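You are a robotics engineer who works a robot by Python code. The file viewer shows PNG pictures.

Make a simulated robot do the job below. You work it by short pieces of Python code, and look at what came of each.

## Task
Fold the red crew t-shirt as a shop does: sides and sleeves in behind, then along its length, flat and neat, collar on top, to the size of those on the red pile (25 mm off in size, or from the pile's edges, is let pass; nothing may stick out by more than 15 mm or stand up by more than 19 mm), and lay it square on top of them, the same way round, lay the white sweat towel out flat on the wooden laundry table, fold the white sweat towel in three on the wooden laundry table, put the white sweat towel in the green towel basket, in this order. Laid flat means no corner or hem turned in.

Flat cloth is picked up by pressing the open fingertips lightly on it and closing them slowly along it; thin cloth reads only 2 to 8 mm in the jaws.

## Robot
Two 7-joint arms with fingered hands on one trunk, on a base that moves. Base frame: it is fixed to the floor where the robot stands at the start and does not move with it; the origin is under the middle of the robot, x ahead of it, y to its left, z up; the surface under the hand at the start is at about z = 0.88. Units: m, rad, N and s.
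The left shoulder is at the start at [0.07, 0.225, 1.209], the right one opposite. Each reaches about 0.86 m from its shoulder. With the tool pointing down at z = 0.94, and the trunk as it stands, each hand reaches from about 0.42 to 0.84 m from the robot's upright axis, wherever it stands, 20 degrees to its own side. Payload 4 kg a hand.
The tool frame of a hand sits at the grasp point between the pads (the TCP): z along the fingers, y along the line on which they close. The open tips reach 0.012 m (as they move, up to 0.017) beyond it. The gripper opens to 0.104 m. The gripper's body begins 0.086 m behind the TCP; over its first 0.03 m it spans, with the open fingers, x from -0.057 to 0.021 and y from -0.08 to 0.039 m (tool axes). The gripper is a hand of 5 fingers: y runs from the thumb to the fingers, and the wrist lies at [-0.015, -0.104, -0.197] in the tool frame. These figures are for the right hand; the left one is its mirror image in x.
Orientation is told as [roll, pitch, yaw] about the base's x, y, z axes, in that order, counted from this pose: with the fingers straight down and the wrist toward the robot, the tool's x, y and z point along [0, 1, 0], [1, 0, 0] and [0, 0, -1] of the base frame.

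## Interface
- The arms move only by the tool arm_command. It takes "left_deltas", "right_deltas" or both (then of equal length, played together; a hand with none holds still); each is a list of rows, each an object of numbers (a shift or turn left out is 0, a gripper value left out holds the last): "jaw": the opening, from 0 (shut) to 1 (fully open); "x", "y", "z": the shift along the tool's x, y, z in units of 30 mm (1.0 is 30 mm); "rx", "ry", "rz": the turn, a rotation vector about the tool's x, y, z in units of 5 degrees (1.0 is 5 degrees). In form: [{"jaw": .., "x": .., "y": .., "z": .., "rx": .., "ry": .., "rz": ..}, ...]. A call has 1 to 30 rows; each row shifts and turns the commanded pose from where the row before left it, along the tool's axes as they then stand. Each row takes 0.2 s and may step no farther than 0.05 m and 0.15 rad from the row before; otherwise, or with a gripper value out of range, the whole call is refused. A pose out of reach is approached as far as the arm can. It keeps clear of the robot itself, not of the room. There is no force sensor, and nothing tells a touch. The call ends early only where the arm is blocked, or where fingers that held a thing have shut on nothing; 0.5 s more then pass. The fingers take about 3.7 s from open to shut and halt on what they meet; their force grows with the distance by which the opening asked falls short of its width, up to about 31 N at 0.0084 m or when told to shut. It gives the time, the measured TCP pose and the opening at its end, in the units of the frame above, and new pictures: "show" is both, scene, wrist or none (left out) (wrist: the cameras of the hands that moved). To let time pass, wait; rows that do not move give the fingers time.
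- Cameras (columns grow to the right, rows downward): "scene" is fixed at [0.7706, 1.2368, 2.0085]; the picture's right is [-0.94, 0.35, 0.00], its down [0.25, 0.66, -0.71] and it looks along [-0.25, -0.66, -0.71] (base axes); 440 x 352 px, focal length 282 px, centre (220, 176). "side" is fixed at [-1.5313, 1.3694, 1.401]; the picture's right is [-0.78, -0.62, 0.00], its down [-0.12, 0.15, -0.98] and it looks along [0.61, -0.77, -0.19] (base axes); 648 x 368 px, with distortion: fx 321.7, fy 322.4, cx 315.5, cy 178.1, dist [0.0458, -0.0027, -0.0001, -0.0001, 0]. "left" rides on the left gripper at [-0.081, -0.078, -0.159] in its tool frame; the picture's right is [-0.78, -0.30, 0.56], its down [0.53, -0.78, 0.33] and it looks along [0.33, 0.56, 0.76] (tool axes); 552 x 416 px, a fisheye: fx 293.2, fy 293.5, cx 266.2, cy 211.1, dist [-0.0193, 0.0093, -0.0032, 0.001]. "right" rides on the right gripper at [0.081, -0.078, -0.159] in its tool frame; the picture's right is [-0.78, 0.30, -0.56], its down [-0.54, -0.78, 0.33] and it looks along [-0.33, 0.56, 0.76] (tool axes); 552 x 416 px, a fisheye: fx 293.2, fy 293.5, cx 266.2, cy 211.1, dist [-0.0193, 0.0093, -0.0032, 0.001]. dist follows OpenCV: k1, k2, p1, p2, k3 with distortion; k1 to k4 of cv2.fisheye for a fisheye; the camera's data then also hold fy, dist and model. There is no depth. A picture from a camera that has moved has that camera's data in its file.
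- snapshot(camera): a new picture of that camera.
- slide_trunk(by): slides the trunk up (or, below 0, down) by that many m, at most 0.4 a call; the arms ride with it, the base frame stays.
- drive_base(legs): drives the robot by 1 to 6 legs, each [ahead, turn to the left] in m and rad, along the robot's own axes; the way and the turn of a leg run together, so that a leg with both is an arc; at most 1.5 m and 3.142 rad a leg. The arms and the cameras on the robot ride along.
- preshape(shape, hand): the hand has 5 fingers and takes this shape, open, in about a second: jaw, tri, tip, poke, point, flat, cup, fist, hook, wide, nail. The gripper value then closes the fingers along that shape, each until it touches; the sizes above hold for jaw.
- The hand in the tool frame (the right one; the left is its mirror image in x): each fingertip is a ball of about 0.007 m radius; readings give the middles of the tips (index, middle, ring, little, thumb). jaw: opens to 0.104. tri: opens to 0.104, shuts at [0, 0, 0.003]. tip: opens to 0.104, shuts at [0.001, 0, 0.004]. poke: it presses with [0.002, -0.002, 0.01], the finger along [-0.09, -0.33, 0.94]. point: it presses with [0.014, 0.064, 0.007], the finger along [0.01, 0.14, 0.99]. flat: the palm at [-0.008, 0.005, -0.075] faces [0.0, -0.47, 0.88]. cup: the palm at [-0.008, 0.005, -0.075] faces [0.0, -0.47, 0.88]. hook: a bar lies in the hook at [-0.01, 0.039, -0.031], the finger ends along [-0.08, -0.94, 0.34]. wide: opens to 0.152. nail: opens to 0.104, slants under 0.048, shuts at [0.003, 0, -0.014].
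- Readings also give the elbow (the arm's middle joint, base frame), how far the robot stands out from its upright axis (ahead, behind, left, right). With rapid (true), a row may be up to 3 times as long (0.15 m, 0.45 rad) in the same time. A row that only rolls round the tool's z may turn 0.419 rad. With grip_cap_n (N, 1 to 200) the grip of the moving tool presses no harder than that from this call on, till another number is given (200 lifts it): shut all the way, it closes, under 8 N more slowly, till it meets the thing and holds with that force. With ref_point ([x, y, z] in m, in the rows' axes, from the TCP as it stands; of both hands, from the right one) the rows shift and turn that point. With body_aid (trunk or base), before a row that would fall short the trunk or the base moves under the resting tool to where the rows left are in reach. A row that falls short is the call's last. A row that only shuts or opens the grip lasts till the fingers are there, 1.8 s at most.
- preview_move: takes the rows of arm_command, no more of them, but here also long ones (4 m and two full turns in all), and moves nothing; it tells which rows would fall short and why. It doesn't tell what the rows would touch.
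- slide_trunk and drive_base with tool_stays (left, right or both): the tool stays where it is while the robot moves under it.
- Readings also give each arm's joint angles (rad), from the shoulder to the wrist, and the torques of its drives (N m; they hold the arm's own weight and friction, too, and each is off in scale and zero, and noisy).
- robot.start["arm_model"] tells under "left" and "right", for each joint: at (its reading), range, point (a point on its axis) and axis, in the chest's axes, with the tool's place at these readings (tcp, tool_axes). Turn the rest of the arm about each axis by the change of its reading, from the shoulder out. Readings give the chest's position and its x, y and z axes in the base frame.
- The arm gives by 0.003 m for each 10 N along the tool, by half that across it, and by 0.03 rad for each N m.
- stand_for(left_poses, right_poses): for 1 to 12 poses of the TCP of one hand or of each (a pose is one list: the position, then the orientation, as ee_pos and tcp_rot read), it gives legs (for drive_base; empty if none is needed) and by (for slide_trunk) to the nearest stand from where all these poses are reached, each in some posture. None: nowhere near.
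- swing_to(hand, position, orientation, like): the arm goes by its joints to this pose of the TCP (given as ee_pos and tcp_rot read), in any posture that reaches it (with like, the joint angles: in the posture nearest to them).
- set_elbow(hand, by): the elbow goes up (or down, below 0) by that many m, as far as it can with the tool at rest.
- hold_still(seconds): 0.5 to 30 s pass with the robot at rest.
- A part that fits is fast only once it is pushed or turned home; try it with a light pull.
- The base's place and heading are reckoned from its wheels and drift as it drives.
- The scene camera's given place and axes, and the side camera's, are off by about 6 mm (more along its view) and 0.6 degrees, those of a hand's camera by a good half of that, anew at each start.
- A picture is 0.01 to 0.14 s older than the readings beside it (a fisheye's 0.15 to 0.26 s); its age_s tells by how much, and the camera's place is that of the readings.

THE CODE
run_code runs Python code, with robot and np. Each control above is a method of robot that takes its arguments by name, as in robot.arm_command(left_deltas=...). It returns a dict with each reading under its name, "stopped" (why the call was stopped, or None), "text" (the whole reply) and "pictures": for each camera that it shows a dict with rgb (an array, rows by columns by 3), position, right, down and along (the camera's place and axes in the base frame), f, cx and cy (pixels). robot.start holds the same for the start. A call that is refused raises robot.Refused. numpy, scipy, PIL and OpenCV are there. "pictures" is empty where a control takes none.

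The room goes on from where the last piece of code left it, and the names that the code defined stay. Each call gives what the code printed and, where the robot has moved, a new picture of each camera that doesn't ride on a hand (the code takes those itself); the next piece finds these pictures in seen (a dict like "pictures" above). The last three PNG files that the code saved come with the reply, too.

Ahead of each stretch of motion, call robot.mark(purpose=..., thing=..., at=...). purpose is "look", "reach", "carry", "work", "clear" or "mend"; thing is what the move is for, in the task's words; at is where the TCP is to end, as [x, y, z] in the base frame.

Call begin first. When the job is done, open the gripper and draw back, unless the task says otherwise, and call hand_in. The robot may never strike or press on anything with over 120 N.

Request:
begin()

```text
The code runs in /workdir/runs/start0.
time: 0.0
left_ee_pos: [0.4834, 0.3739, 1.1906]
left_tcp_rot: [-0.003, 0.0, 0.003]
left_width: 0.1037
left_shape: jaw
left_fingertips: [[-0.0062, 0.0584, 0.0036], [0.0111, 0.0589, 0.0038], [0.0274, 0.0606, 0.0], [0.0429, 0.0573, -0.0197], [0.0001, -0.0588, 0.002]]
left_joint angles: [1.299, 1.25, -0.627, 1.95, 1.353, -1.71, 0.56]
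left_joint torques: [8.54, 4.4, 6.68, -0.65, -0.47, 0.62, -0.06]
left_elbow: [0.185, 0.534, 1.194]
right_ee_pos: [0.5617, -0.0661, 1.2149]
right_tcp_rot: [0.0, 0.0, 0.0]
right_width: 0.1037
right_shape: jaw
right_fingertips: [[0.0061, 0.0577, 0.0033], [-0.0113, 0.0592, 0.0042], [-0.0285, 0.0587, -0.0001], [-0.0433, 0.0569, -0.0189], [-0.0008, -0.0586, 0.0018]]
right_joint angles: [1.754, 0.428, -1.169, 1.667, -1.977, 1.791, -2.035]
right_joint torques: [16.95, -1.13, 7.74, -0.74, -0.71, -0.35, 0.06]
right_elbow: [0.371, -0.345, 1.273]
trunk travel left (down, up): [-0.704, 0.236]
robot x, y, heading: [0.0004, -0.0001, -0.0]
stands out: [0.64, 0.27, 0.61, 0.42]
chest position: [0.0003, 0.0002, 1.2088]
chest axes: [[1.0, 0.0, -0.0002], [0.0, 1.0, -0.0001], [0.0002, 0.0001, 1.0]]
at 0 s; pictures: scene, side
```

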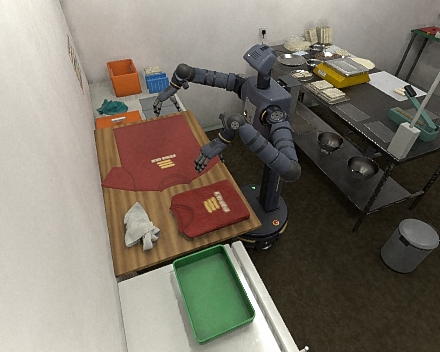

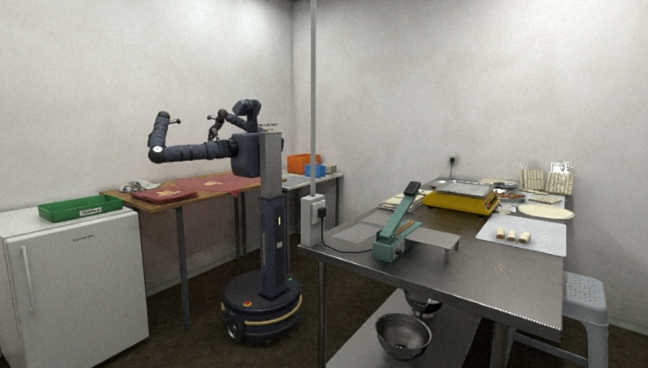

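```python
from PIL import Image
import cv2, os
print(os.getcwd())
print(robot.start.keys())
P={}
for c in ['scene','side','left','right']:
    r=robot.snapshot(camera=c)
    P[c]=r['pictures'][c]
    print(c,{k:v for k,v in P[c].items() if k!='rgb'})
def save(img,name,scale=1):
    im=Image.fromarray(np.asarray(img).astype(np.uint8))
    if scale!=1: im=im.resize((int(im.width*scale),int(im.height*scale)),Image.LANCZOS)
    im.save(name)
save(P['scene']['rgb'][60:352,60:330],'scene.png',4)
save(P['left']['rgb'],'left.png',2)
save(P['right']['rgb'],'right.png',2)
print(robot.start['arm_model'])
```

```text
/workdir/runs/start0
dict_keys(['stopped', 'text', 'time', 'left_ee_pos', 'left_tcp_rot', 'left_width', 'left_shape', 'left_fingertips', 'left_joint angles', 'left_joint torques', 'left_elbow', 'right_ee_pos', 'right_tcp_rot', 'right_width', 'right_shape', 'right_fingertips', 'right_joint angles', 'right_joint torques', 'right_elbow', 'trunk travel left (down, up)', 'robot x, y, heading', 'stands out', 'chest position', 'chest axes', 'pictures', 'arm_model'])
scene {'position': array([0.7706, 1.2368, 2.0085]), 'right': array([-0.937 ,  0.3494,  0.    ]), 'down': array([ 0.2471,  0.6627, -0.7069]), 'along': array([-0.247 , -0.6624, -0.7073]), 'f': 281.7, 'cx': 220.0, 'cy': 176.0, 'age_s': 0.109}
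side {'position': array([-1.5313,  1.3694,  1.401 ]), 'right': array([-0.7848, -0.6198,  0.    ]), 'down': array([-0.1208,  0.1529, -0.9808]), 'along': array([ 0.6079, -0.7697, -0.1949]), 'f': 321.7, 'cx': 315.5, 'cy': 178.1, 'fy': 322.4, 'dist': array([ 0.0458, -0.0027, -0.0001, -0.0001,  0.    ]), 'model': 'radial', 'age_s': 0.118}
left {'position': array([0.4049, 0.2935, 1.3491]), 'right': array([-0.2939, -0.7783, -0.5549]), 'down': array([-0.7785,  0.5317, -0.3332]), 'along': array([ 0.5545,  0.3342, -0.7622]), 'f': 293.2, 'cx': 266.2, 'cy': 211.1, 'fy': 293.5, 'dist': array([-0.0193,  0.0093, -0.0032,  0.001 ]), 'model': 'fisheye', 'age_s': 0.205}
right {'position': array([0.4837, 0.0158, 1.3735]), 'right': array([ 0.2957, -0.7768,  0.5559]), 'down': array([-0.7772, -0.5341, -0.3328]), 'along': array([ 0.5555, -0.3336, -0.7617]), 'f': 293.2, 'cx': 266.2, 'cy': 211.1, 'fy': 293.5, 'dist': array([-0.0193,  0.0093, -0.0032,  0.001 ]), 'model': 'fisheye', 'age_s': 0.233}
{'left': {'at': [1.29852, 1.25018, -0.62605, 1.94901, 1.3535, -1.71112, 0.56043], 'range': [[-1.15192, 2.96706], [-0.40143, 2.56563], [-2.56563, 2.56563], [0.03491, 2.51327], [-2.86234, 2.86234], [-2.00713, 2.00713], [-3.00197, 3.00197]], 'point': [[0.0698, 0.1548, 0.0001], [0.0698, 0.2248, 0.0001], [0.0998, 0.3188, -0.0083], [0.185, 0.5343, -0.0152], [0.2545, 0.4988, 0.0492], [0.3785, 0.3887, 0.1794], [0.4116, 0.3887, 0.1355]], 'axis': [[0.0, -1.0, -0.0001], [0.2687, -0.0001, 0.9632], [-0.3036, -0.949, 0.0846], [0.5834, -0.2553, -0.771], [-0.5879, 0.5222, -0.6178], [-0.4213, -0.8496, -0.3172], [-0.6015, 0.0001, 0.7989]], 'slides': [False, False, False, False, False, False, False], 'tcp': [0.4829, 0.3735, -0.0178], 'tool_axes': [[-0.0038, 1.0, -0.003], [1.0, 0.0038, -0.0004], [-0.0004, -0.003, -1.0]]},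 'right': {'at': [1.75475, 0.4283, -1.16885, 1.66644, -1.97746, 1.79001, -2.03418], 'range': [[-1.15192, 2.96706], [-0.40143, 2.56563], [-2.56563, 2.56563], [0.03491, 2.51327], [-2.86234, 2.86234], [-2.00713, 2.00713], [-3.00197, 3.00197]], 'point': [[0.0698, -0.1552, 0.0001], [0.0698, -0.2252, 0.0001], [0.1583, -0.2663, 0.0165], [0.371, -0.3455, 0.0641], [0.4109, -0.2655, 0.1116], [0.4567, -0.0815, 0.2037], [0.4898, -0.0815, 0.1597]], 'axis': [[0.0, -1.0, -0.0001], [0.1831, 0.0001, -0.9831], [0.8943, -0.4153, 0.1665], [-0.3283, -0.3559, 0.875], [0.2173, 0.873, 0.4367], [-0.7145, 0.4471, -0.5382], [0.6019, 0.0006, -0.7986]], 'slides': [False, False, False, False, False, False, False], 'tcp': [0.5612, -0.0664, 0.0064], 'tool_axes': [[-0.0003, 1.0, 0.0005], [1.0, 0.0003, 0.0001], [0.0001, 0.0005, -1.0]]}}
at 0 s; pictures: scene.png, left.png, right.png
```

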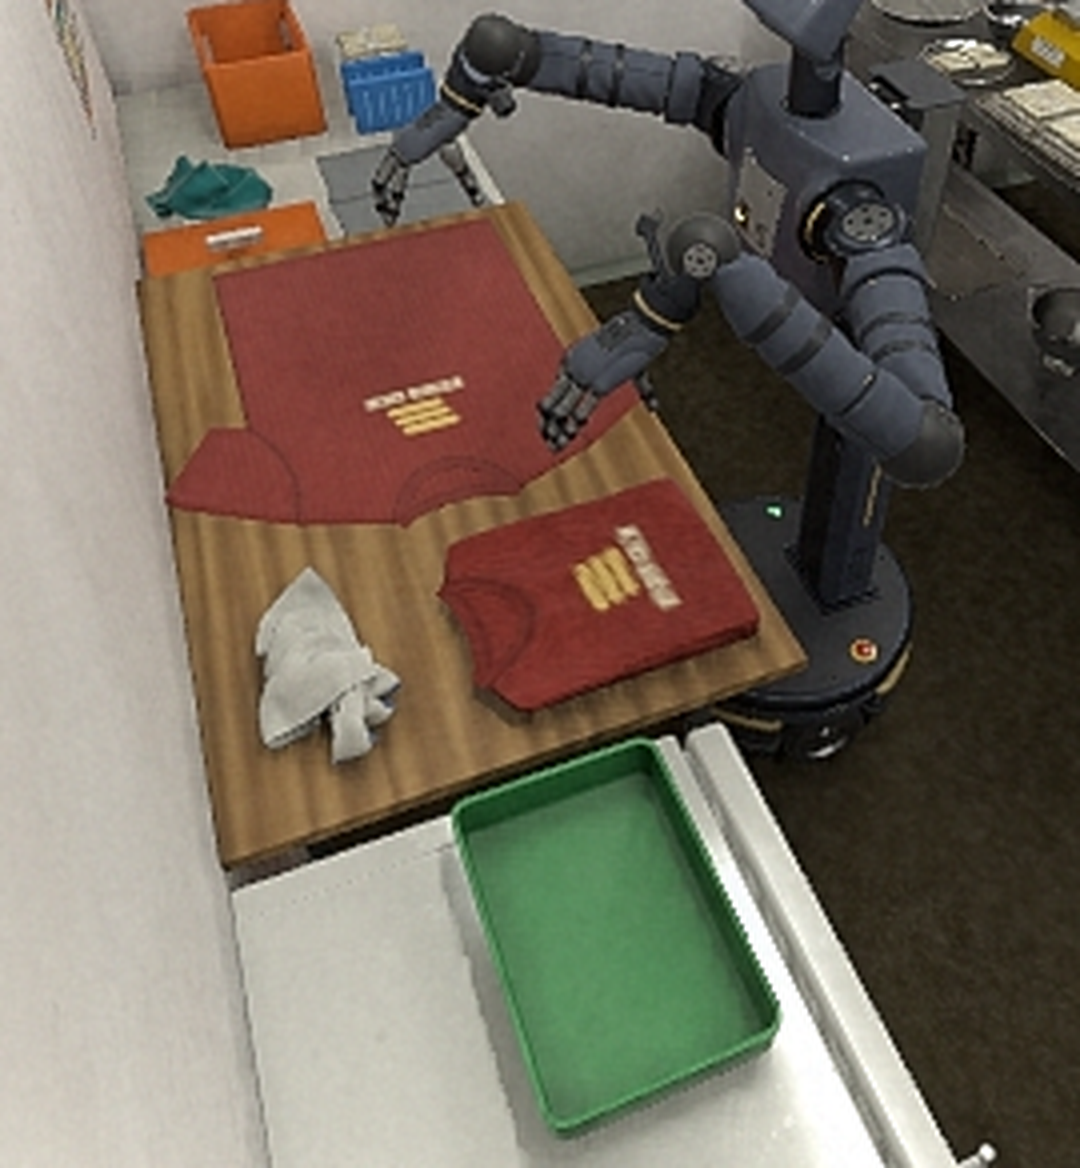

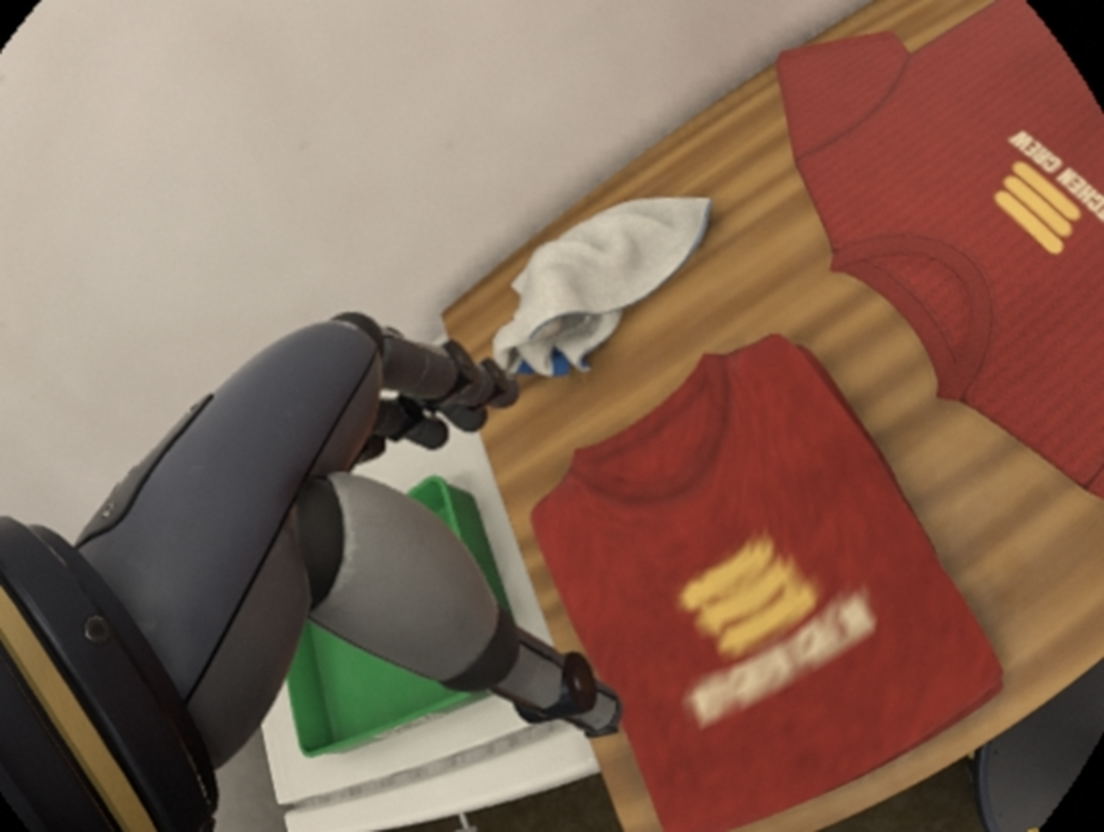

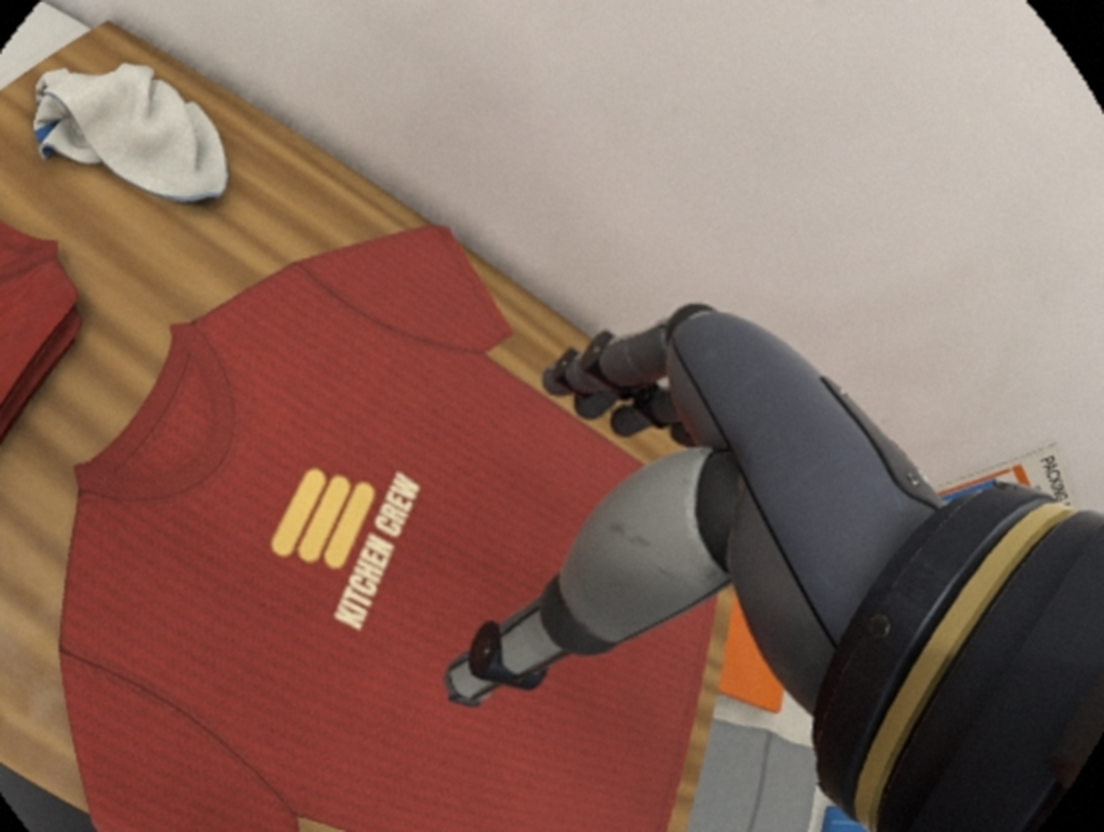

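```python
def cam_R(c): return np.array([c['right'],c['down'],c['along']],float)
def project(c,pts):
    pts=np.asarray(pts,float); sh=pts.shape[:-1]
    q=(pts.reshape(-1,3)-np.array(c['position']))@cam_R(c).T
    f=c['f']; fy=c.get('fy',f); m=c.get('model')
    if m=='fisheye':
        r=np.hypot(q[:,0],q[:,1]); th=np.arctan2(r,q[:,2]); k=c['dist']
        td=th*(1+k[0]*th**2+k[1]*th**4+k[2]*th**6+k[3]*th**8)
        s=td/np.maximum(r,1e-9); u=f*q[:,0]*s+c['cx']; v=fy*q[:,1]*s+c['cy']
        bad=th>1.4
    else:
        x=q[:,0]/q[:,2]; y=q[:,1]/q[:,2]
        if m=='radial':
            k=c['dist']; r2=x*x+y*y; g=1+k[0]*r2+k[1]*r2*r2+k[4]*r2**3
            x,y=x*g+2*k[2]*x*y+k[3]*(r2+2*x*x), y*g+k[2]*(r2+2*y*y)+2*k[3]*x*y
        u=f*x+c['cx']; v=fy*y+c['cy']; bad=q[:,2]<=0
    u[bad]=-1e4; v[bad]=-1e4
    return np.stack([u,v],-1).reshape(sh+(2,))
def ray(c,uv):
    uv=np.asarray(uv,float).reshape(-1,1,2)
    K=np.array([[c['f'],0,c['cx']],[0,c.get('fy',c['f']),c['cy']],[0,0,1]])
    m=c.get('model')
    if m=='fisheye':
        x=(uv[:,0,0]-c['cx'])/c['f']; y=(uv[:,0,1]-c['cy'])/c['fy']; td=np.hypot(x,y); k=c['dist']; th=td.copy()
        for i in range(20): th=td/(1+k[0]*th**2+k[1]*th**4+k[2]*th**6+k[3]*th**8)
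        d=np.stack([x/td*np.sin(th),y/td*np.sin(th),np.cos(th)],-1)
    else:
        n=cv2.undistortPoints(uv,K,np.array(c['dist']) if m=='radial' else None).reshape(-1,2)
        d=np.c_[n,np.ones(len(n))]
    d=d@cam_R(c); return d/np.linalg.norm(d,axis=1,keepdims=True)
def unproj(c,uv,z):
    d=ray(c,uv); p=np.array(c['position'])
    return p+d*((z-p[2])/d[:,2])[:,None]
def tri(obs):
    A=np.zeros((3,3)); b=np.zeros(3)
    for c,uv in obs:
        d=ray(c,uv)[0]; M=np.eye(3)-np.outer(d,d); A+=M; b+=M@np.array(c['position'])
    p=np.linalg.solve(A,b)
    return p,[np.round(project(c,p)-uv,1) for c,uv in obs]
def ortho(c,z=0.88,xr=(0.25,1.15),yr=(-0.75,0.75),res=0.00125,grid=0.1):
    # up = +x, right = -y
    xs=np.arange(xr[1],xr[0],-res); ys=np.arange(yr[1],yr[0],-res)
    X,Y=np.meshgrid(xs,ys,indexing='ij')
    uv=project(c,np.stack([X,Y,np.full_like(X,z)],-1)).astype(np.float32)
    im=cv2.remap(np.ascontiguousarray(c['rgb']),uv[...,0],uv[...,1],cv2.INTER_CUBIC)
    if grid:
        ov=im.copy()
        for x in np.arange(np.ceil(xr[0]/grid)*grid,xr[1],grid):
            r=int(round((xr[1]-x)/res)); cv2.line(ov,(0,r),(im.shape[1],r),(0,255,255),1)
        for y in np.arange(np.ceil(yr[0]/grid)*grid,yr[1],grid):
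            r=int(round((yr[1]-y)/res)); cv2.line(ov,(r,0),(r,im.shape[0]),(0,255,255),1)
        im=cv2.addWeighted(ov,0.35,im,0.65,0)
        for x in np.arange(np.ceil(xr[0]/grid)*grid,xr[1],grid):
            r=int(round((xr[1]-x)/res)); cv2.putText(im,'%.2f'%x,(2,r-2),0,0.42,(0,255,255),1,cv2.LINE_AA)
        for y in np.arange(np.ceil(yr[0]/grid)*grid,yr[1],grid):
            r=int(round((yr[1]-y)/res)); cv2.putText(im,'%.2f'%y,(r+2,12),0,0.42,(0,255,255),1,cv2.LINE_AA)
    return im
for c in ['scene','left','right']:
    save(ortho(P[c]),'o_%s.png'%c)
# triangulate
L,R,S=P['left'],P['right'],P['scene']
for nm,l,r in [('collar far',(832,268),(172,326)),('collar near',(938,396),(76,466)),('sleeve tip',(779,53),(440,225)),('armpit',(910,54),(487,352)),('table corner',(441,315),(108,21)),('shoulder',(796,160),(298,262))]:
    print(nm,tri([(L,np.array(l)/2-.25),(R,np.array(r)/2-.25)]))
```

```text
collar far (array([0.7019198 , 0.16277224, 0.88045039]), [array([-1.1, -0.9]), array([-0.4,  1.4])])
collar near (array([0.54679828, 0.15945031, 0.87788452]), [array([-2., -2.]), array([-0.8,  2.7])])
sleeve tip (array([0.98905823, 0.00591674, 0.89623012]), [array([-0.3, -0.2]), array([-0.1,  0.3])])
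armpit (array([ 0.87991775, -0.11734265,  0.88388835]), [array([-1.2, -1. ]), array([-0.6,  1.6])])
table corner (array([1.0094595 , 0.58395005, 0.85645634]), [array([-0.4, -0.2]), array([-0.1,  0.4])])
shoulder (array([0.8396425 , 0.10528216, 0.87978176]), [array([-0.9, -0.8]), array([-0.4,  1.2])])
at 0 s; pictures: o_scene.png, o_left.png, o_right.png
```

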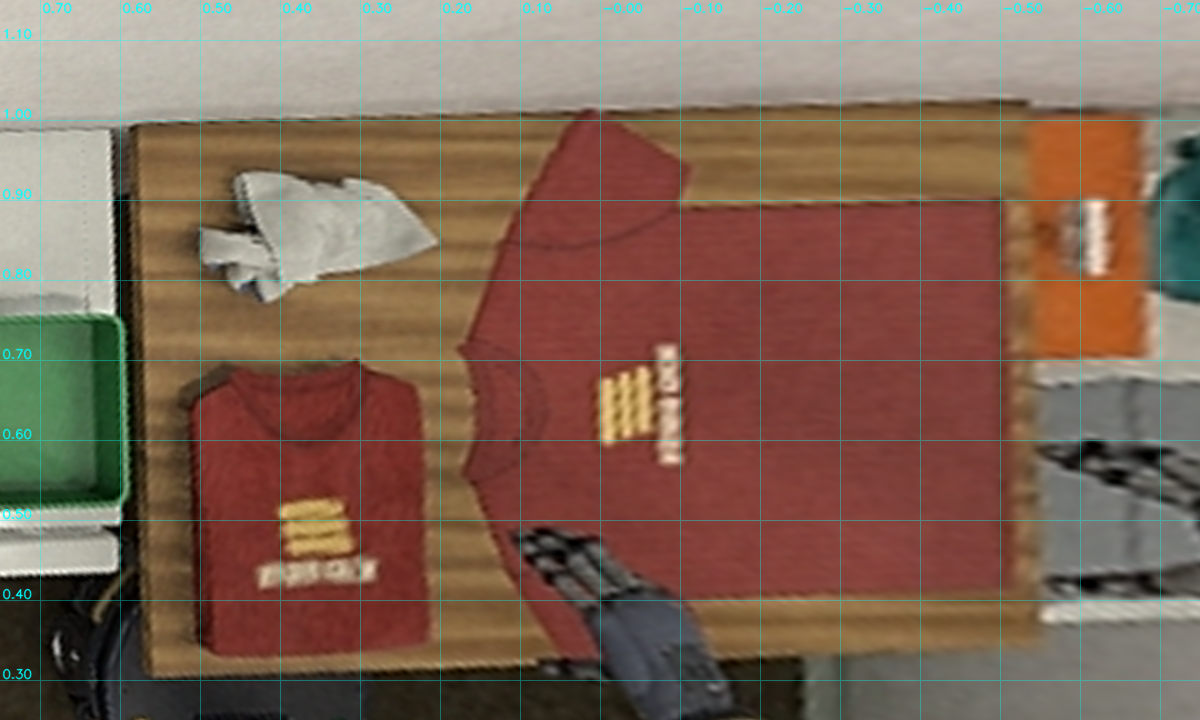

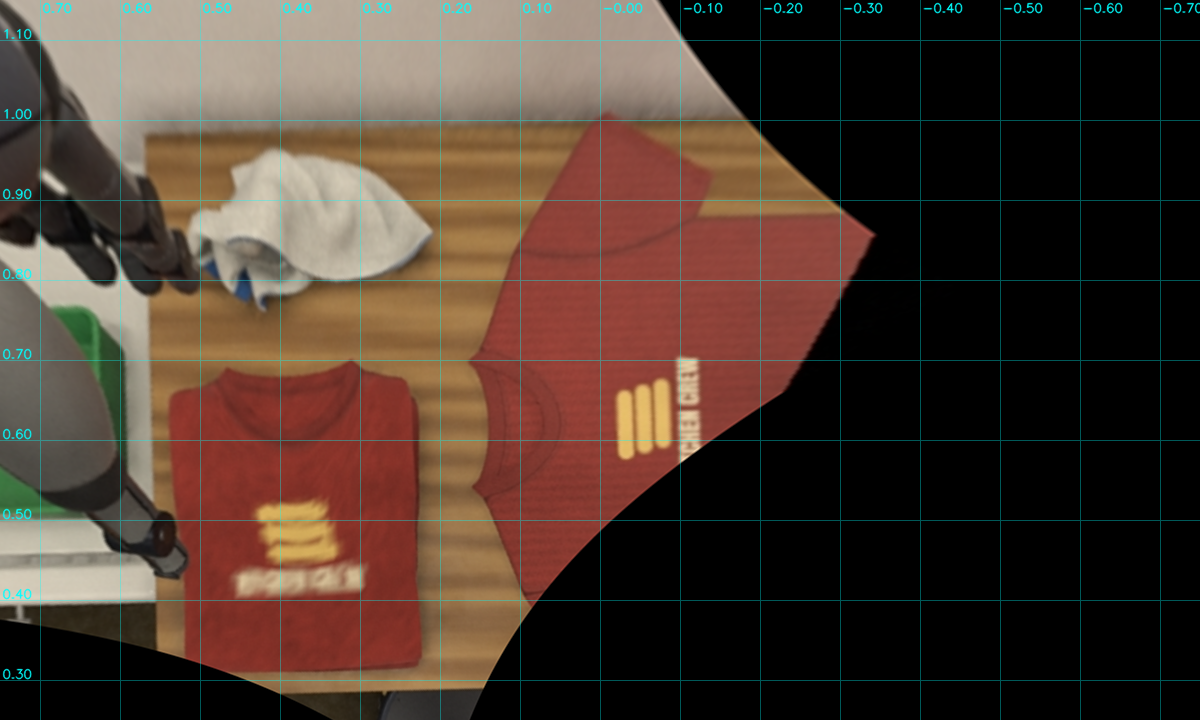

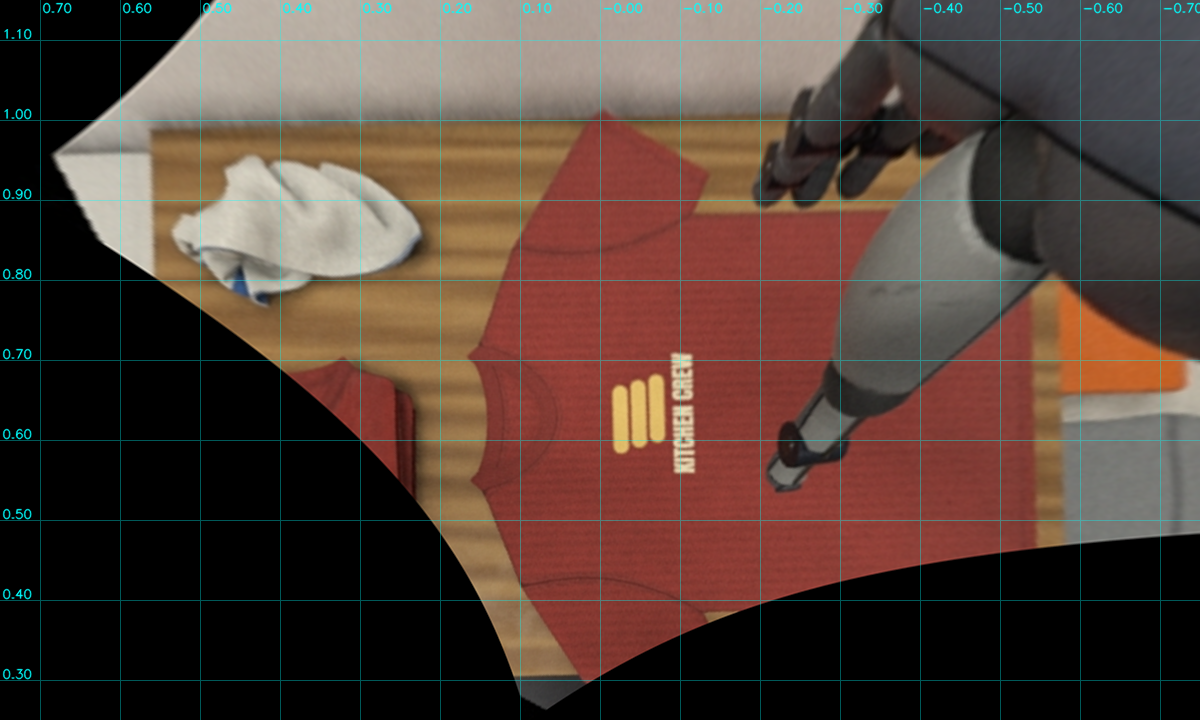

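```python
import time,shutil
print(os.cpu_count(), shutil.which('gcc'))
def snap(c,n=1):
    ps=[robot.snapshot(camera=c)['pictures'][c] for i in range(n)]
    p=dict(ps[-1]); p['rgb']=np.clip(np.mean([q['rgb'].astype(float) for q in ps],0)+.5,0,255).astype(np.uint8); return p
L,R,S,SD=snap('left',6),snap('right',6),snap('scene',6),snap('side',6)
L0,R0,S0,SD0=L,R,S,SD
def crop(c,u0,v0,u1,v1,s,name,gamma=1,step=20):
    im=c['rgb'][v0:v1,u0:u1]
    im=(255*(im/255.)**gamma).astype(np.uint8)
    im=cv2.resize(im,None,fx=s,fy=s,interpolation=cv2.INTER_CUBIC)
    for u in range((u0//step+1)*step,u1,step):
        x=int((u-u0+.5)*s); cv2.line(im,(x,0),(x,8),(0,255,255),1); cv2.putText(im,str(u),(x-12,20),0,0.4,(0,255,255),1,cv2.LINE_AA)
    for v in range((v0//step+1)*step,v1,step):
        y=int((v-v0+.5)*s); cv2.line(im,(0,y),(8,y),(0,255,255),1); cv2.putText(im,str(v),(10,y+4),0,0.4,(0,255,255),1,cv2.LINE_AA)
    save(im,name)
crop(R,0,0,270,270,4,'a.png',0.8)
crop(L,230,80,520,416,3.5,'b.png',0.8)
crop(SD,20,130,350,350,4,'c.png',0.7)
```

```text
2 None
at 0 s; pictures: a.png, b.png, c.png
```

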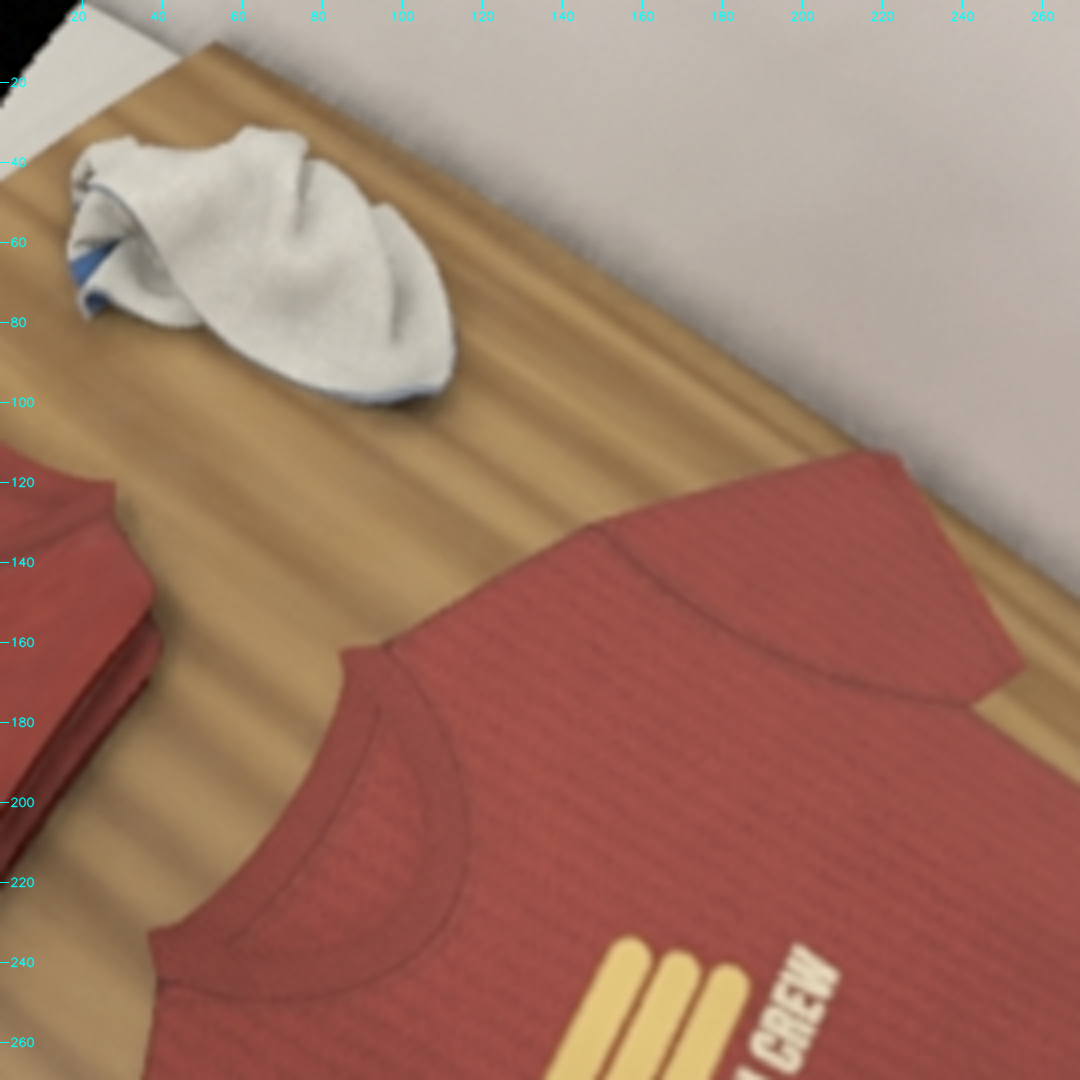

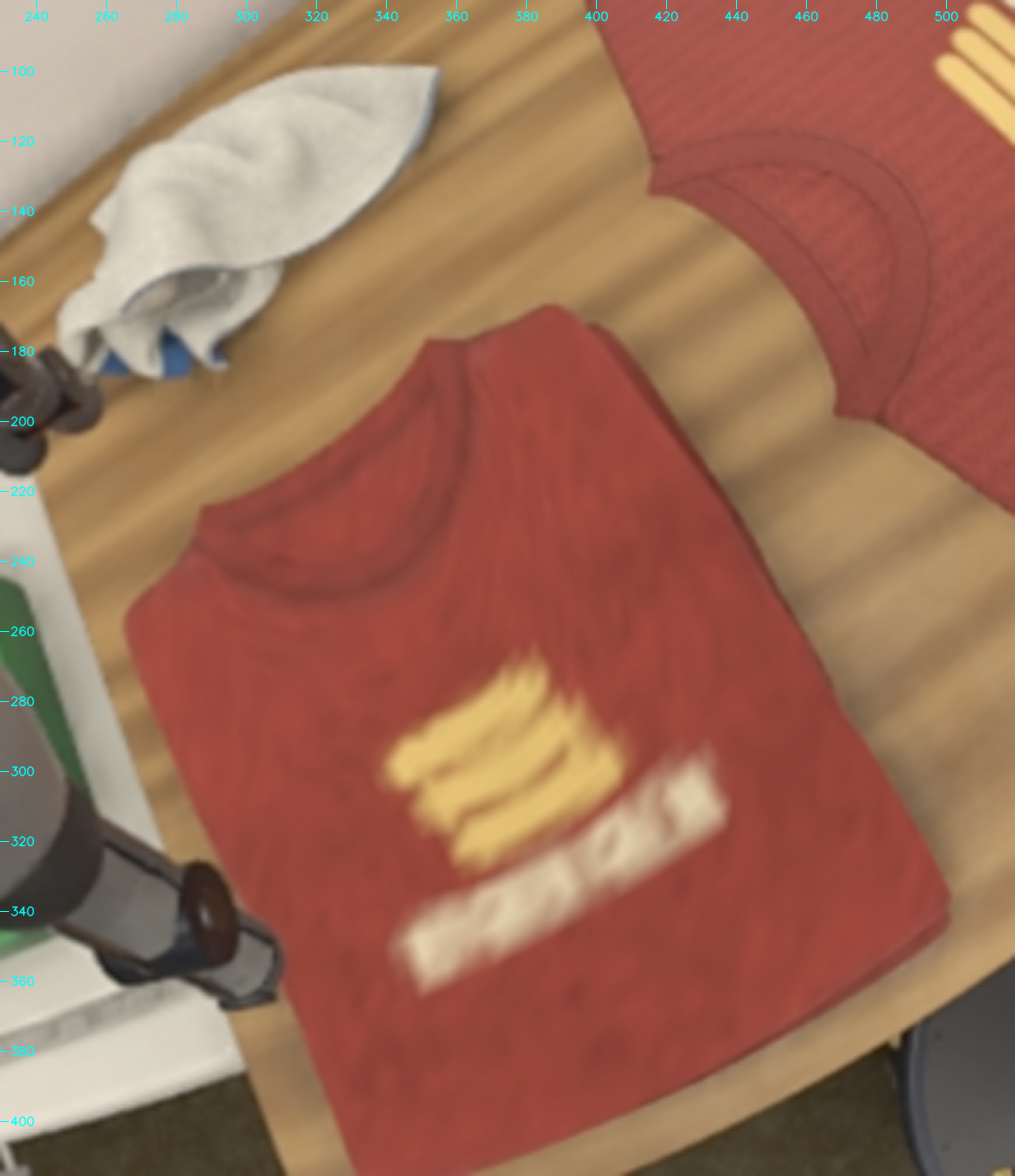

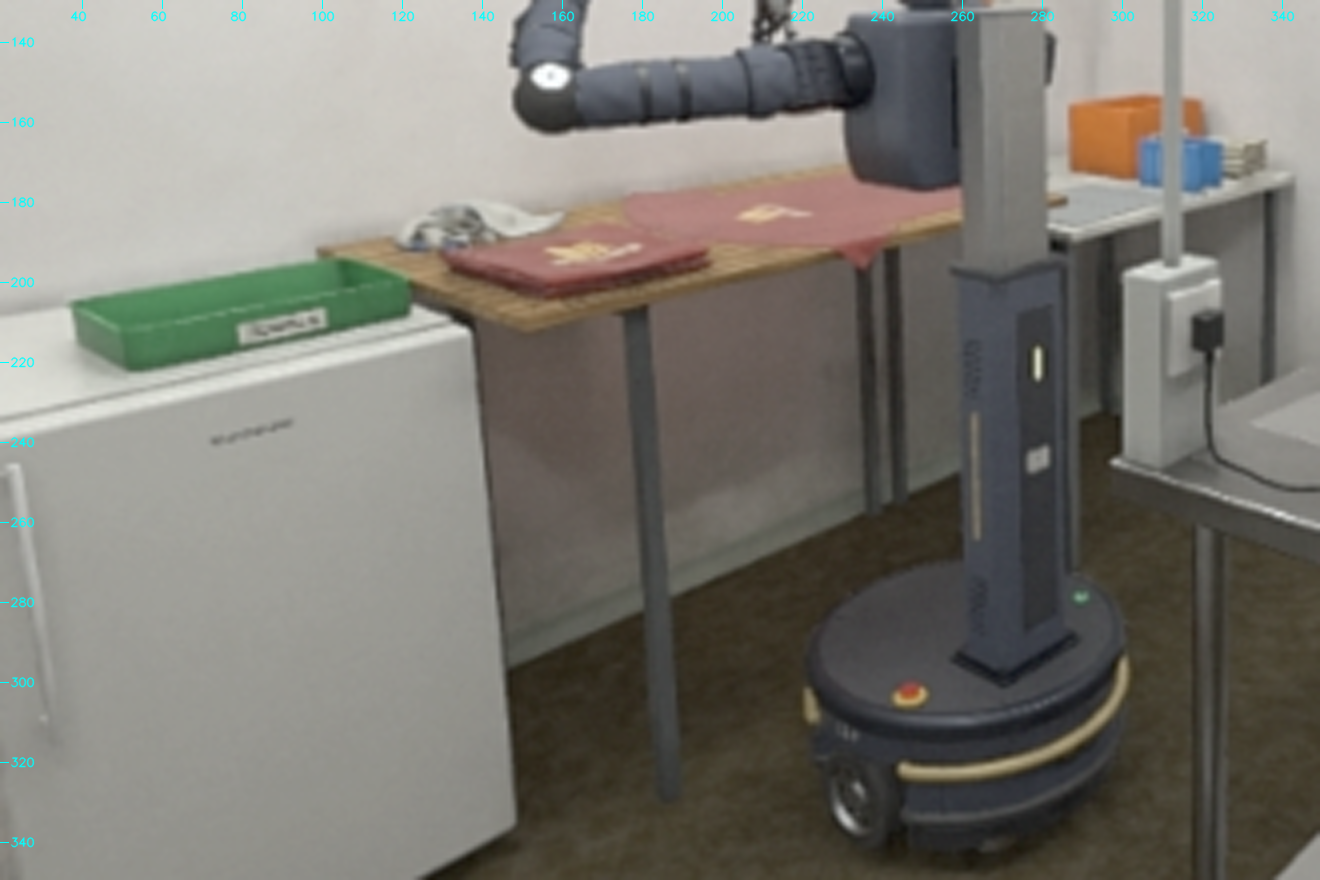

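```python
crop(L,370,0,552,260,4.5,'a.png',0.8,10)
crop(S,85,100,265,290,6,'b.png',0.8,10)
crop(R,0,200,400,416,3.2,'c.png',0.8)
```

```text
at 0 s; pictures: a.png, b.png, c.png
```

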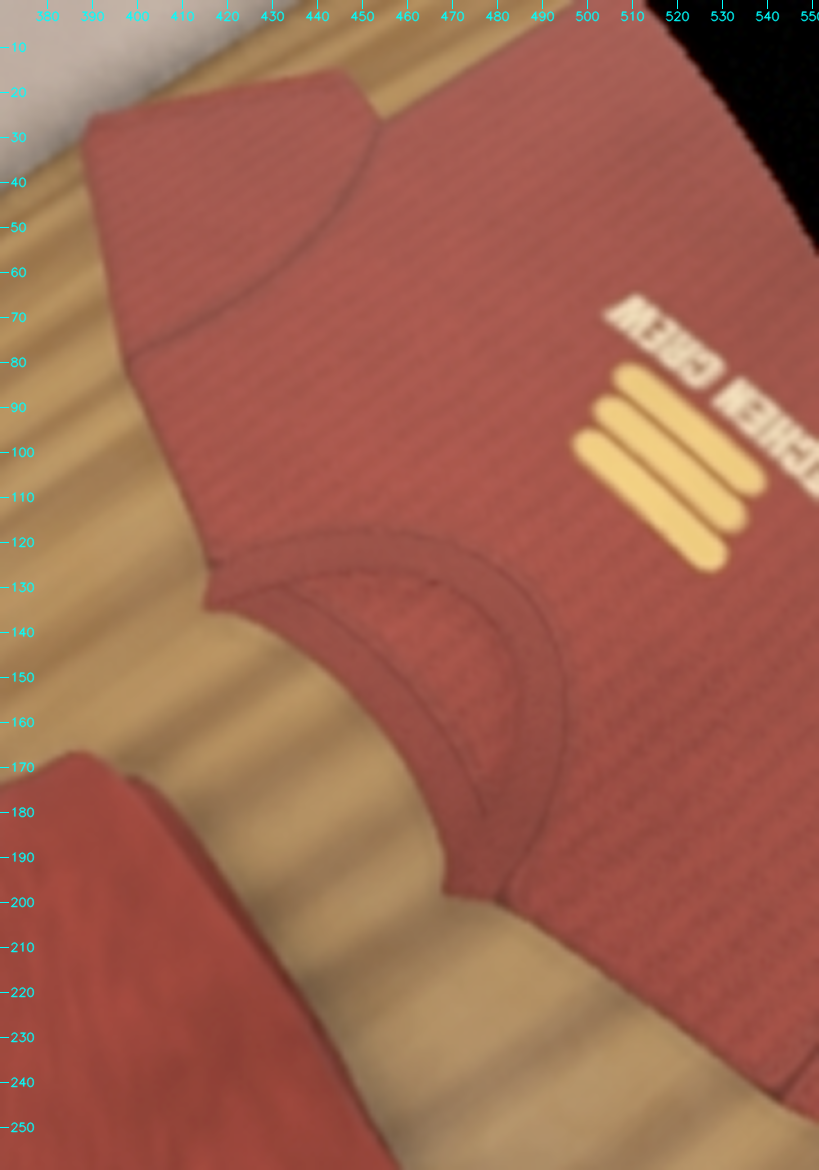

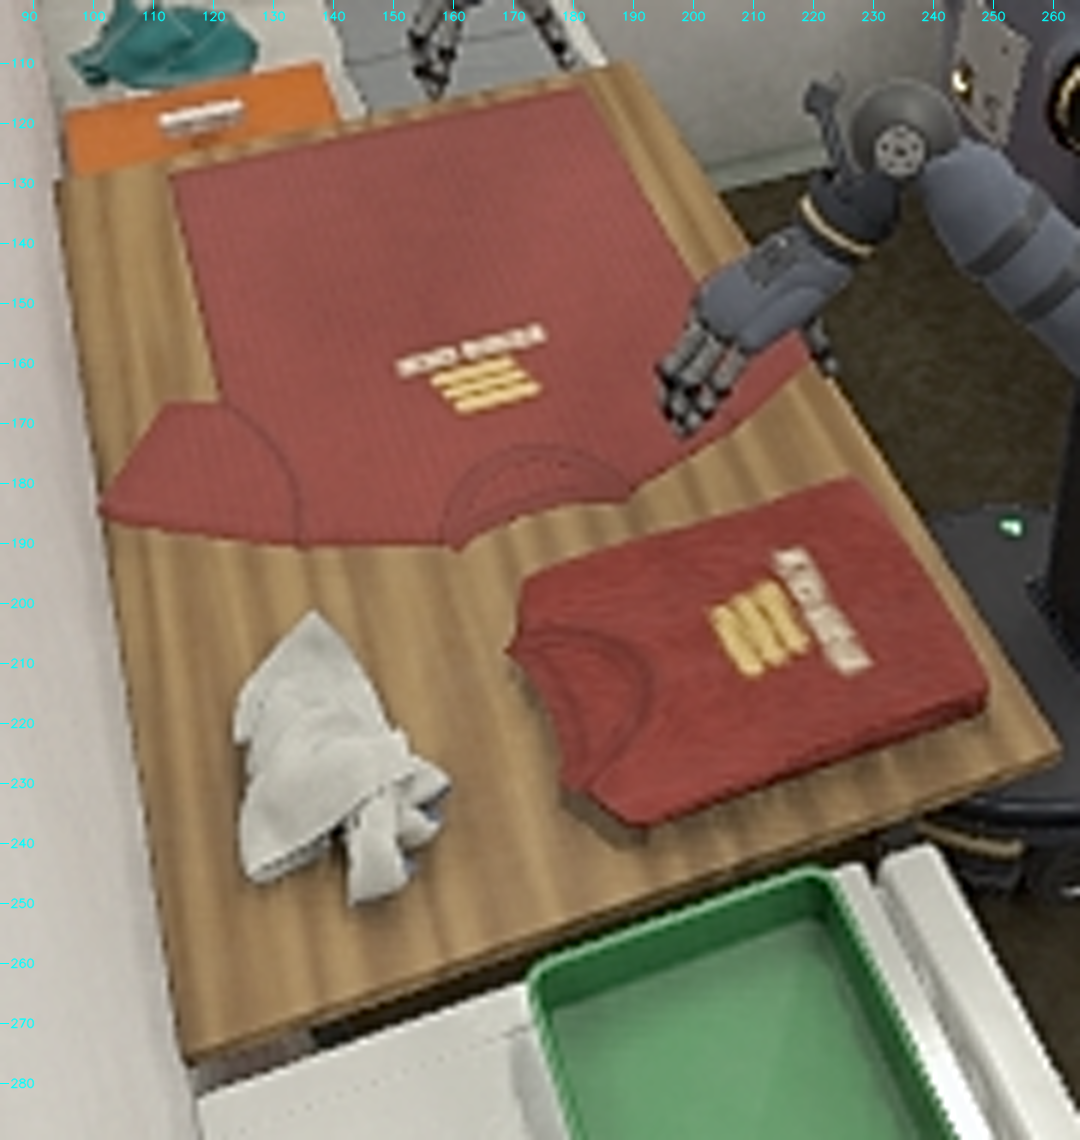

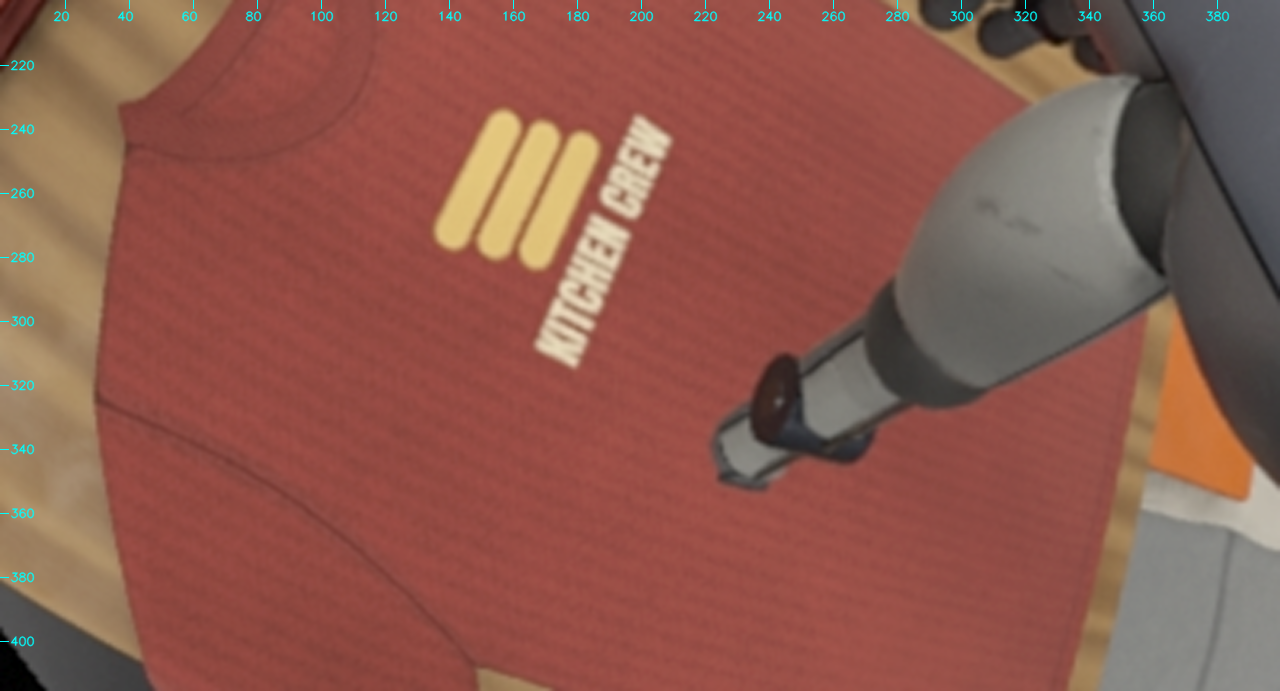

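```python
from scipy.optimize import least_squares
from scipy.spatial.transform import Rotation as Rot
def px(X,Y,u0,v0,s): return np.array([u0+X/s-.5,v0+Y/s-.5])
Ra=lambda X,Y:px(X,Y,0,0,4); Rc=lambda X,Y:px(X,Y,0,200,3.2)
La=lambda X,Y:px(X,Y,370,0,4.5); Lb=lambda X,Y:px(X,Y,230,80,3.5); Sb=lambda X,Y:px(X,Y,85,100,6)
def logo_c(c,box):
    u0,v0,u1,v1=box; im=c['rgb'][v0:v1,u0:u1].astype(float)
    m=((im[...,1]>120)&(im[...,1]-im[...,2]>45)&(im[...,0]>170)).astype(np.uint8)
    v,u=np.nonzero(m); return np.array([u.mean()+u0,v.mean()+v0])
obs={ # name:(onplane, {cam:uv})
'cft':(1,{'R':Ra(340,651),'L':La(203,610),'S':Sb(457,552)}),
'cfb':(1,{'R':Ra(385,646),'L':La(208,565)}),
'cnt':(1,{'R':Ra(148,933),'L':La(442,894),'S':Sb(625,503)}),
'cnb':(1,{'R':Ra(158,984),'L':La(499,903)}),
'shf':(1,{'R':Ra(592,525),'L':La(124,364),'S':Sb(301,548)}),
'shn':(1,{'R':Rc(96,400),'L':La(777,1098)}),
'apf':(1,{'R':Ra(971,707),'L':La(382,121),'S':Sb(222,402)}),
'sbf':(1,{'R':Ra(1026,665),'L':La(341,68),'S':Sb(163,404)}),
'logo':(1,{'R':logo_c(R,(125,225,195,290)),'L':logo_c(L,(490,75,545,132)),'S':Sb(487,385)}),
'tfl':(1,{'R':Ra(215,42),'L':np.array([220.5,157.5]),'S':Sb(187,1058)}),
'pcr':(0,{'R':Ra(115,483),'L':Lb(428,339),'S':Sb(505,652)}),
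'pcl':(0,{'L':Lb(203,507),'S':Sb(559,779)}),
'plogo':(0,{'L':logo_c(L,(335,260,412,332)),'S':Sb(758,627)}),
'twc':(0,{'L':Lb(440,68),'S':Sb(314,609),'R':Ra(445,385)}),
}
def adj(c,d):
    c=dict(c); Q=Rot.from_rotvec(d[3:6]).as_matrix()
    c['position']=np.array(c['position'])+d[:3]
    for k in ['right','down','along']: c[k]=Q@np.array(c[k])
    return c
cams={'L':L0,'R':R0,'S':S0}; names=list(obs)
x0=np.r_[np.zeros(18),0.88,np.concatenate([tri([(cams[k],v) for k,v in obs[n][1].items()])[0] for n in names])]
def res(x,show=False):
    cs={k:adj(cams[k],x[6*i:6*i+6]) for i,k in enumerate('LRS')}
    r=[]
    for i,k in enumerate('LRS'):
        s=(0.002,0.004) if k!='S' else (0.006,0.008)
        r+=list(x[6*i:6*i+3]/s[0])+list(x[6*i+3:6*i+6]/s[1])
    r.append((x[18]-0.88)/0.005)
    for j,n in enumerate(names):
        p=x[19+3*j:22+3*j]
        if obs[n][0]: r.append((p[2]-x[18])/0.001)
        es=[]
        for k,uv in obs[n][1].items():
            e=project(cs[k],p)-uv; r+=list(e/(0.5 if n not in('twc','tfl','plogo') else 1.5)); es.append((k,np.round(e,1)))
        if show: print(n,np.round(p,4),es)
    return np.array(r)
sol=least_squares(res,x0); res(sol.x,True); print(np.round(sol.x[:19],4))
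cov=np.linalg.inv(sol.jac.T@sol.jac); print('z sd',np.sqrt(cov[18,18]))
dL,dR,dS=sol.x[:6],sol.x[6:12],sol.x[12:18]
L1,R1,S1=adj(L0,dL),adj(R0,dR),adj(S0,dS)
zt=sol.x[18]
for n,uv in [('hem far',Sb(171,175)),('hem near',Sb(583,86)),('tbl near right',Sb(632,62)),('tbl near left',Sb(1062,745)),('tbl far right',Sb(54,181))]:
    print(n,np.round(unproj(S1,uv,zt),4))
print('armpit near',unproj(R1,Rc(476,667),zt),'hem',unproj(R1,[Rc(1146,325),Rc(1068,685)],zt))
```

```text
cft [0.6995 0.1684 0.8822] [('R', array([ 0.1, -0.2])), ('L', array([ 0.1, -0. ])), ('S', array([0.6, 0.1]))]
cfb [0.715  0.153  0.8822] [('R', array([ 0.1, -0.5])), ('L', array([0.4, 0.3]))]
cnt [0.5446 0.1639 0.8824] [('R', array([-0.1, -0. ])), ('L', array([ 0.1, -0. ])), ('S', array([-0.1,  0.3]))]
cnb [0.5297 0.1481 0.8823] [('R', array([-0.1,  0.2])), ('L', array([-0.1, -0.1]))]
shf [0.8351 0.1107 0.8822] [('R', array([-0.2, -0. ])), ('L', array([ 0.1, -0. ])), ('S', array([-0.4, -0.1]))]
shn [0.4125 0.0994 0.8824] [('R', array([0. , 0.3])), ('L', array([-0.3, -0.1]))]
apf [ 0.8785 -0.1135  0.8824] [('R', array([-0.2,  0.2])), ('L', array([-0., -0.])), ('S', array([-0.5, -0.1]))]
sbf [ 0.9294 -0.1327  0.8823] [('R', array([ 0.3, -0.1])), ('L', array([-0.2,  0.4])), ('S', array([ 0.2, -0.4]))]
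logo [ 0.6267 -0.0457  0.8824] [('R', array([-0. ,  0.3])), ('L', array([-0.3,  0. ])), ('S', array([-0.1, -0.1]))]
tfl [0.9812 0.5684 0.8821] [('R', array([-0.8, -0.6])), ('L', array([-0.2, -0.6])), ('S', array([-0.1, -0.8]))]
pcr [0.6904 0.3114 0.9013] [('R', array([-0.1, -0. ])), ('L', array([ 0.1, -0. ])), ('S', array([-0.1,  0.1]))]
pcl [0.6781 0.457  0.9068] [('L', array([-0. , -0.2])), ('S', array([0.6, 0.2]))]
plogo [0.4834 0.3722 0.9143] [('L', array([-0. , -0.2])), ('S', array([0.5, 0.1]))]
twc [0.8337 0.215  0.9097] [('L', array([-0.1, -0.4])), ('S', array([-0.4,  0.2])), ('R', array([-0.4,  0.3]))]
[ 3.700e-03 -6.000e-04 -3.100e-03  4.500e-03 -2.000e-03 -5.000e-04
 -3.100e-03  2.000e-04  2.400e-03  2.400e-03  3.200e-03  2.500e-03
 -4.900e-03  3.500e-03  2.700e-03 -7.100e-03  2.800e-03 -5.100e-03
  8.823e-01]
z sd 0.0030843376916755293
hem far [[ 0.8842 -0.526   0.8823]]
hem near [[ 0.3928 -0.5404  0.8823]]
tbl near right [[ 0.3211 -0.5721  0.8823]]
tbl near left [[0.2879 0.55   0.8823]]
tbl far right [[ 1.0104 -0.5612  0.8823]]
armpit near [[ 0.37994553 -0.12793516  0.8822731 ]] hem [[ 0.7664142  -0.53380037  0.8822731 ]
 [ 0.46681344 -0.5423291   0.8822731 ]]
at 0 s; pictures: none, as the robot has not moved
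```

```python
a=ortho(L1,0.905,(0.27,0.75),(0.17,0.60),0.0007,0.05); b=ortho(S1,0.905,(0.27,0.75),(0.17,0.60),0.0007,0.05)
save(np.hstack([a,b]),'a.png')
SDc=lambda X,Y:px(X,Y,20,130,4)
print('leg front-left foot',unproj(SD,SDc(668,798),0),'leg',unproj(SD,SDc(870,515),0),unproj(SD,SDc(898,503),0),'fridge',unproj(SD,SDc(515,822),0))
print('base',unproj(SD,[SDc(850,838),SDc(1125,700)],0.0))
print('steel leg',unproj(S1,[[356,230]],0), unproj(S1,[[385,164],[274,68]],0.88), tri([(S1,np.array([396,161.])),(SD,SDc(1112,462))]))
crop(S,200,0,440,300,4,'b.png',0.7)
```

```text
leg front-left foot [[0.3361747  0.38392768 0.        ]] leg [[ 0.93006383 -0.49300932  0.        ]] [[ 0.92977705 -0.57992105  0.        ]] fridge [[0.47804793 0.5622755  0.        ]]
base [[ 0.01766374  0.26191967  0.        ]
 [-0.08226346 -0.28697231  0.        ]]
steel leg [[-0.80850923  0.35429617  0.        ]] [[-0.60004477  0.42046026  0.88      ]
 [-0.62429481 -1.00189843  0.88      ]] (array([-0.68999986,  0.4208388 ,  0.86959973]), [array([-0. ,  0.8]), array([ 0.7, -1. ])])
at 0 s; pictures: a.png, b.png
```

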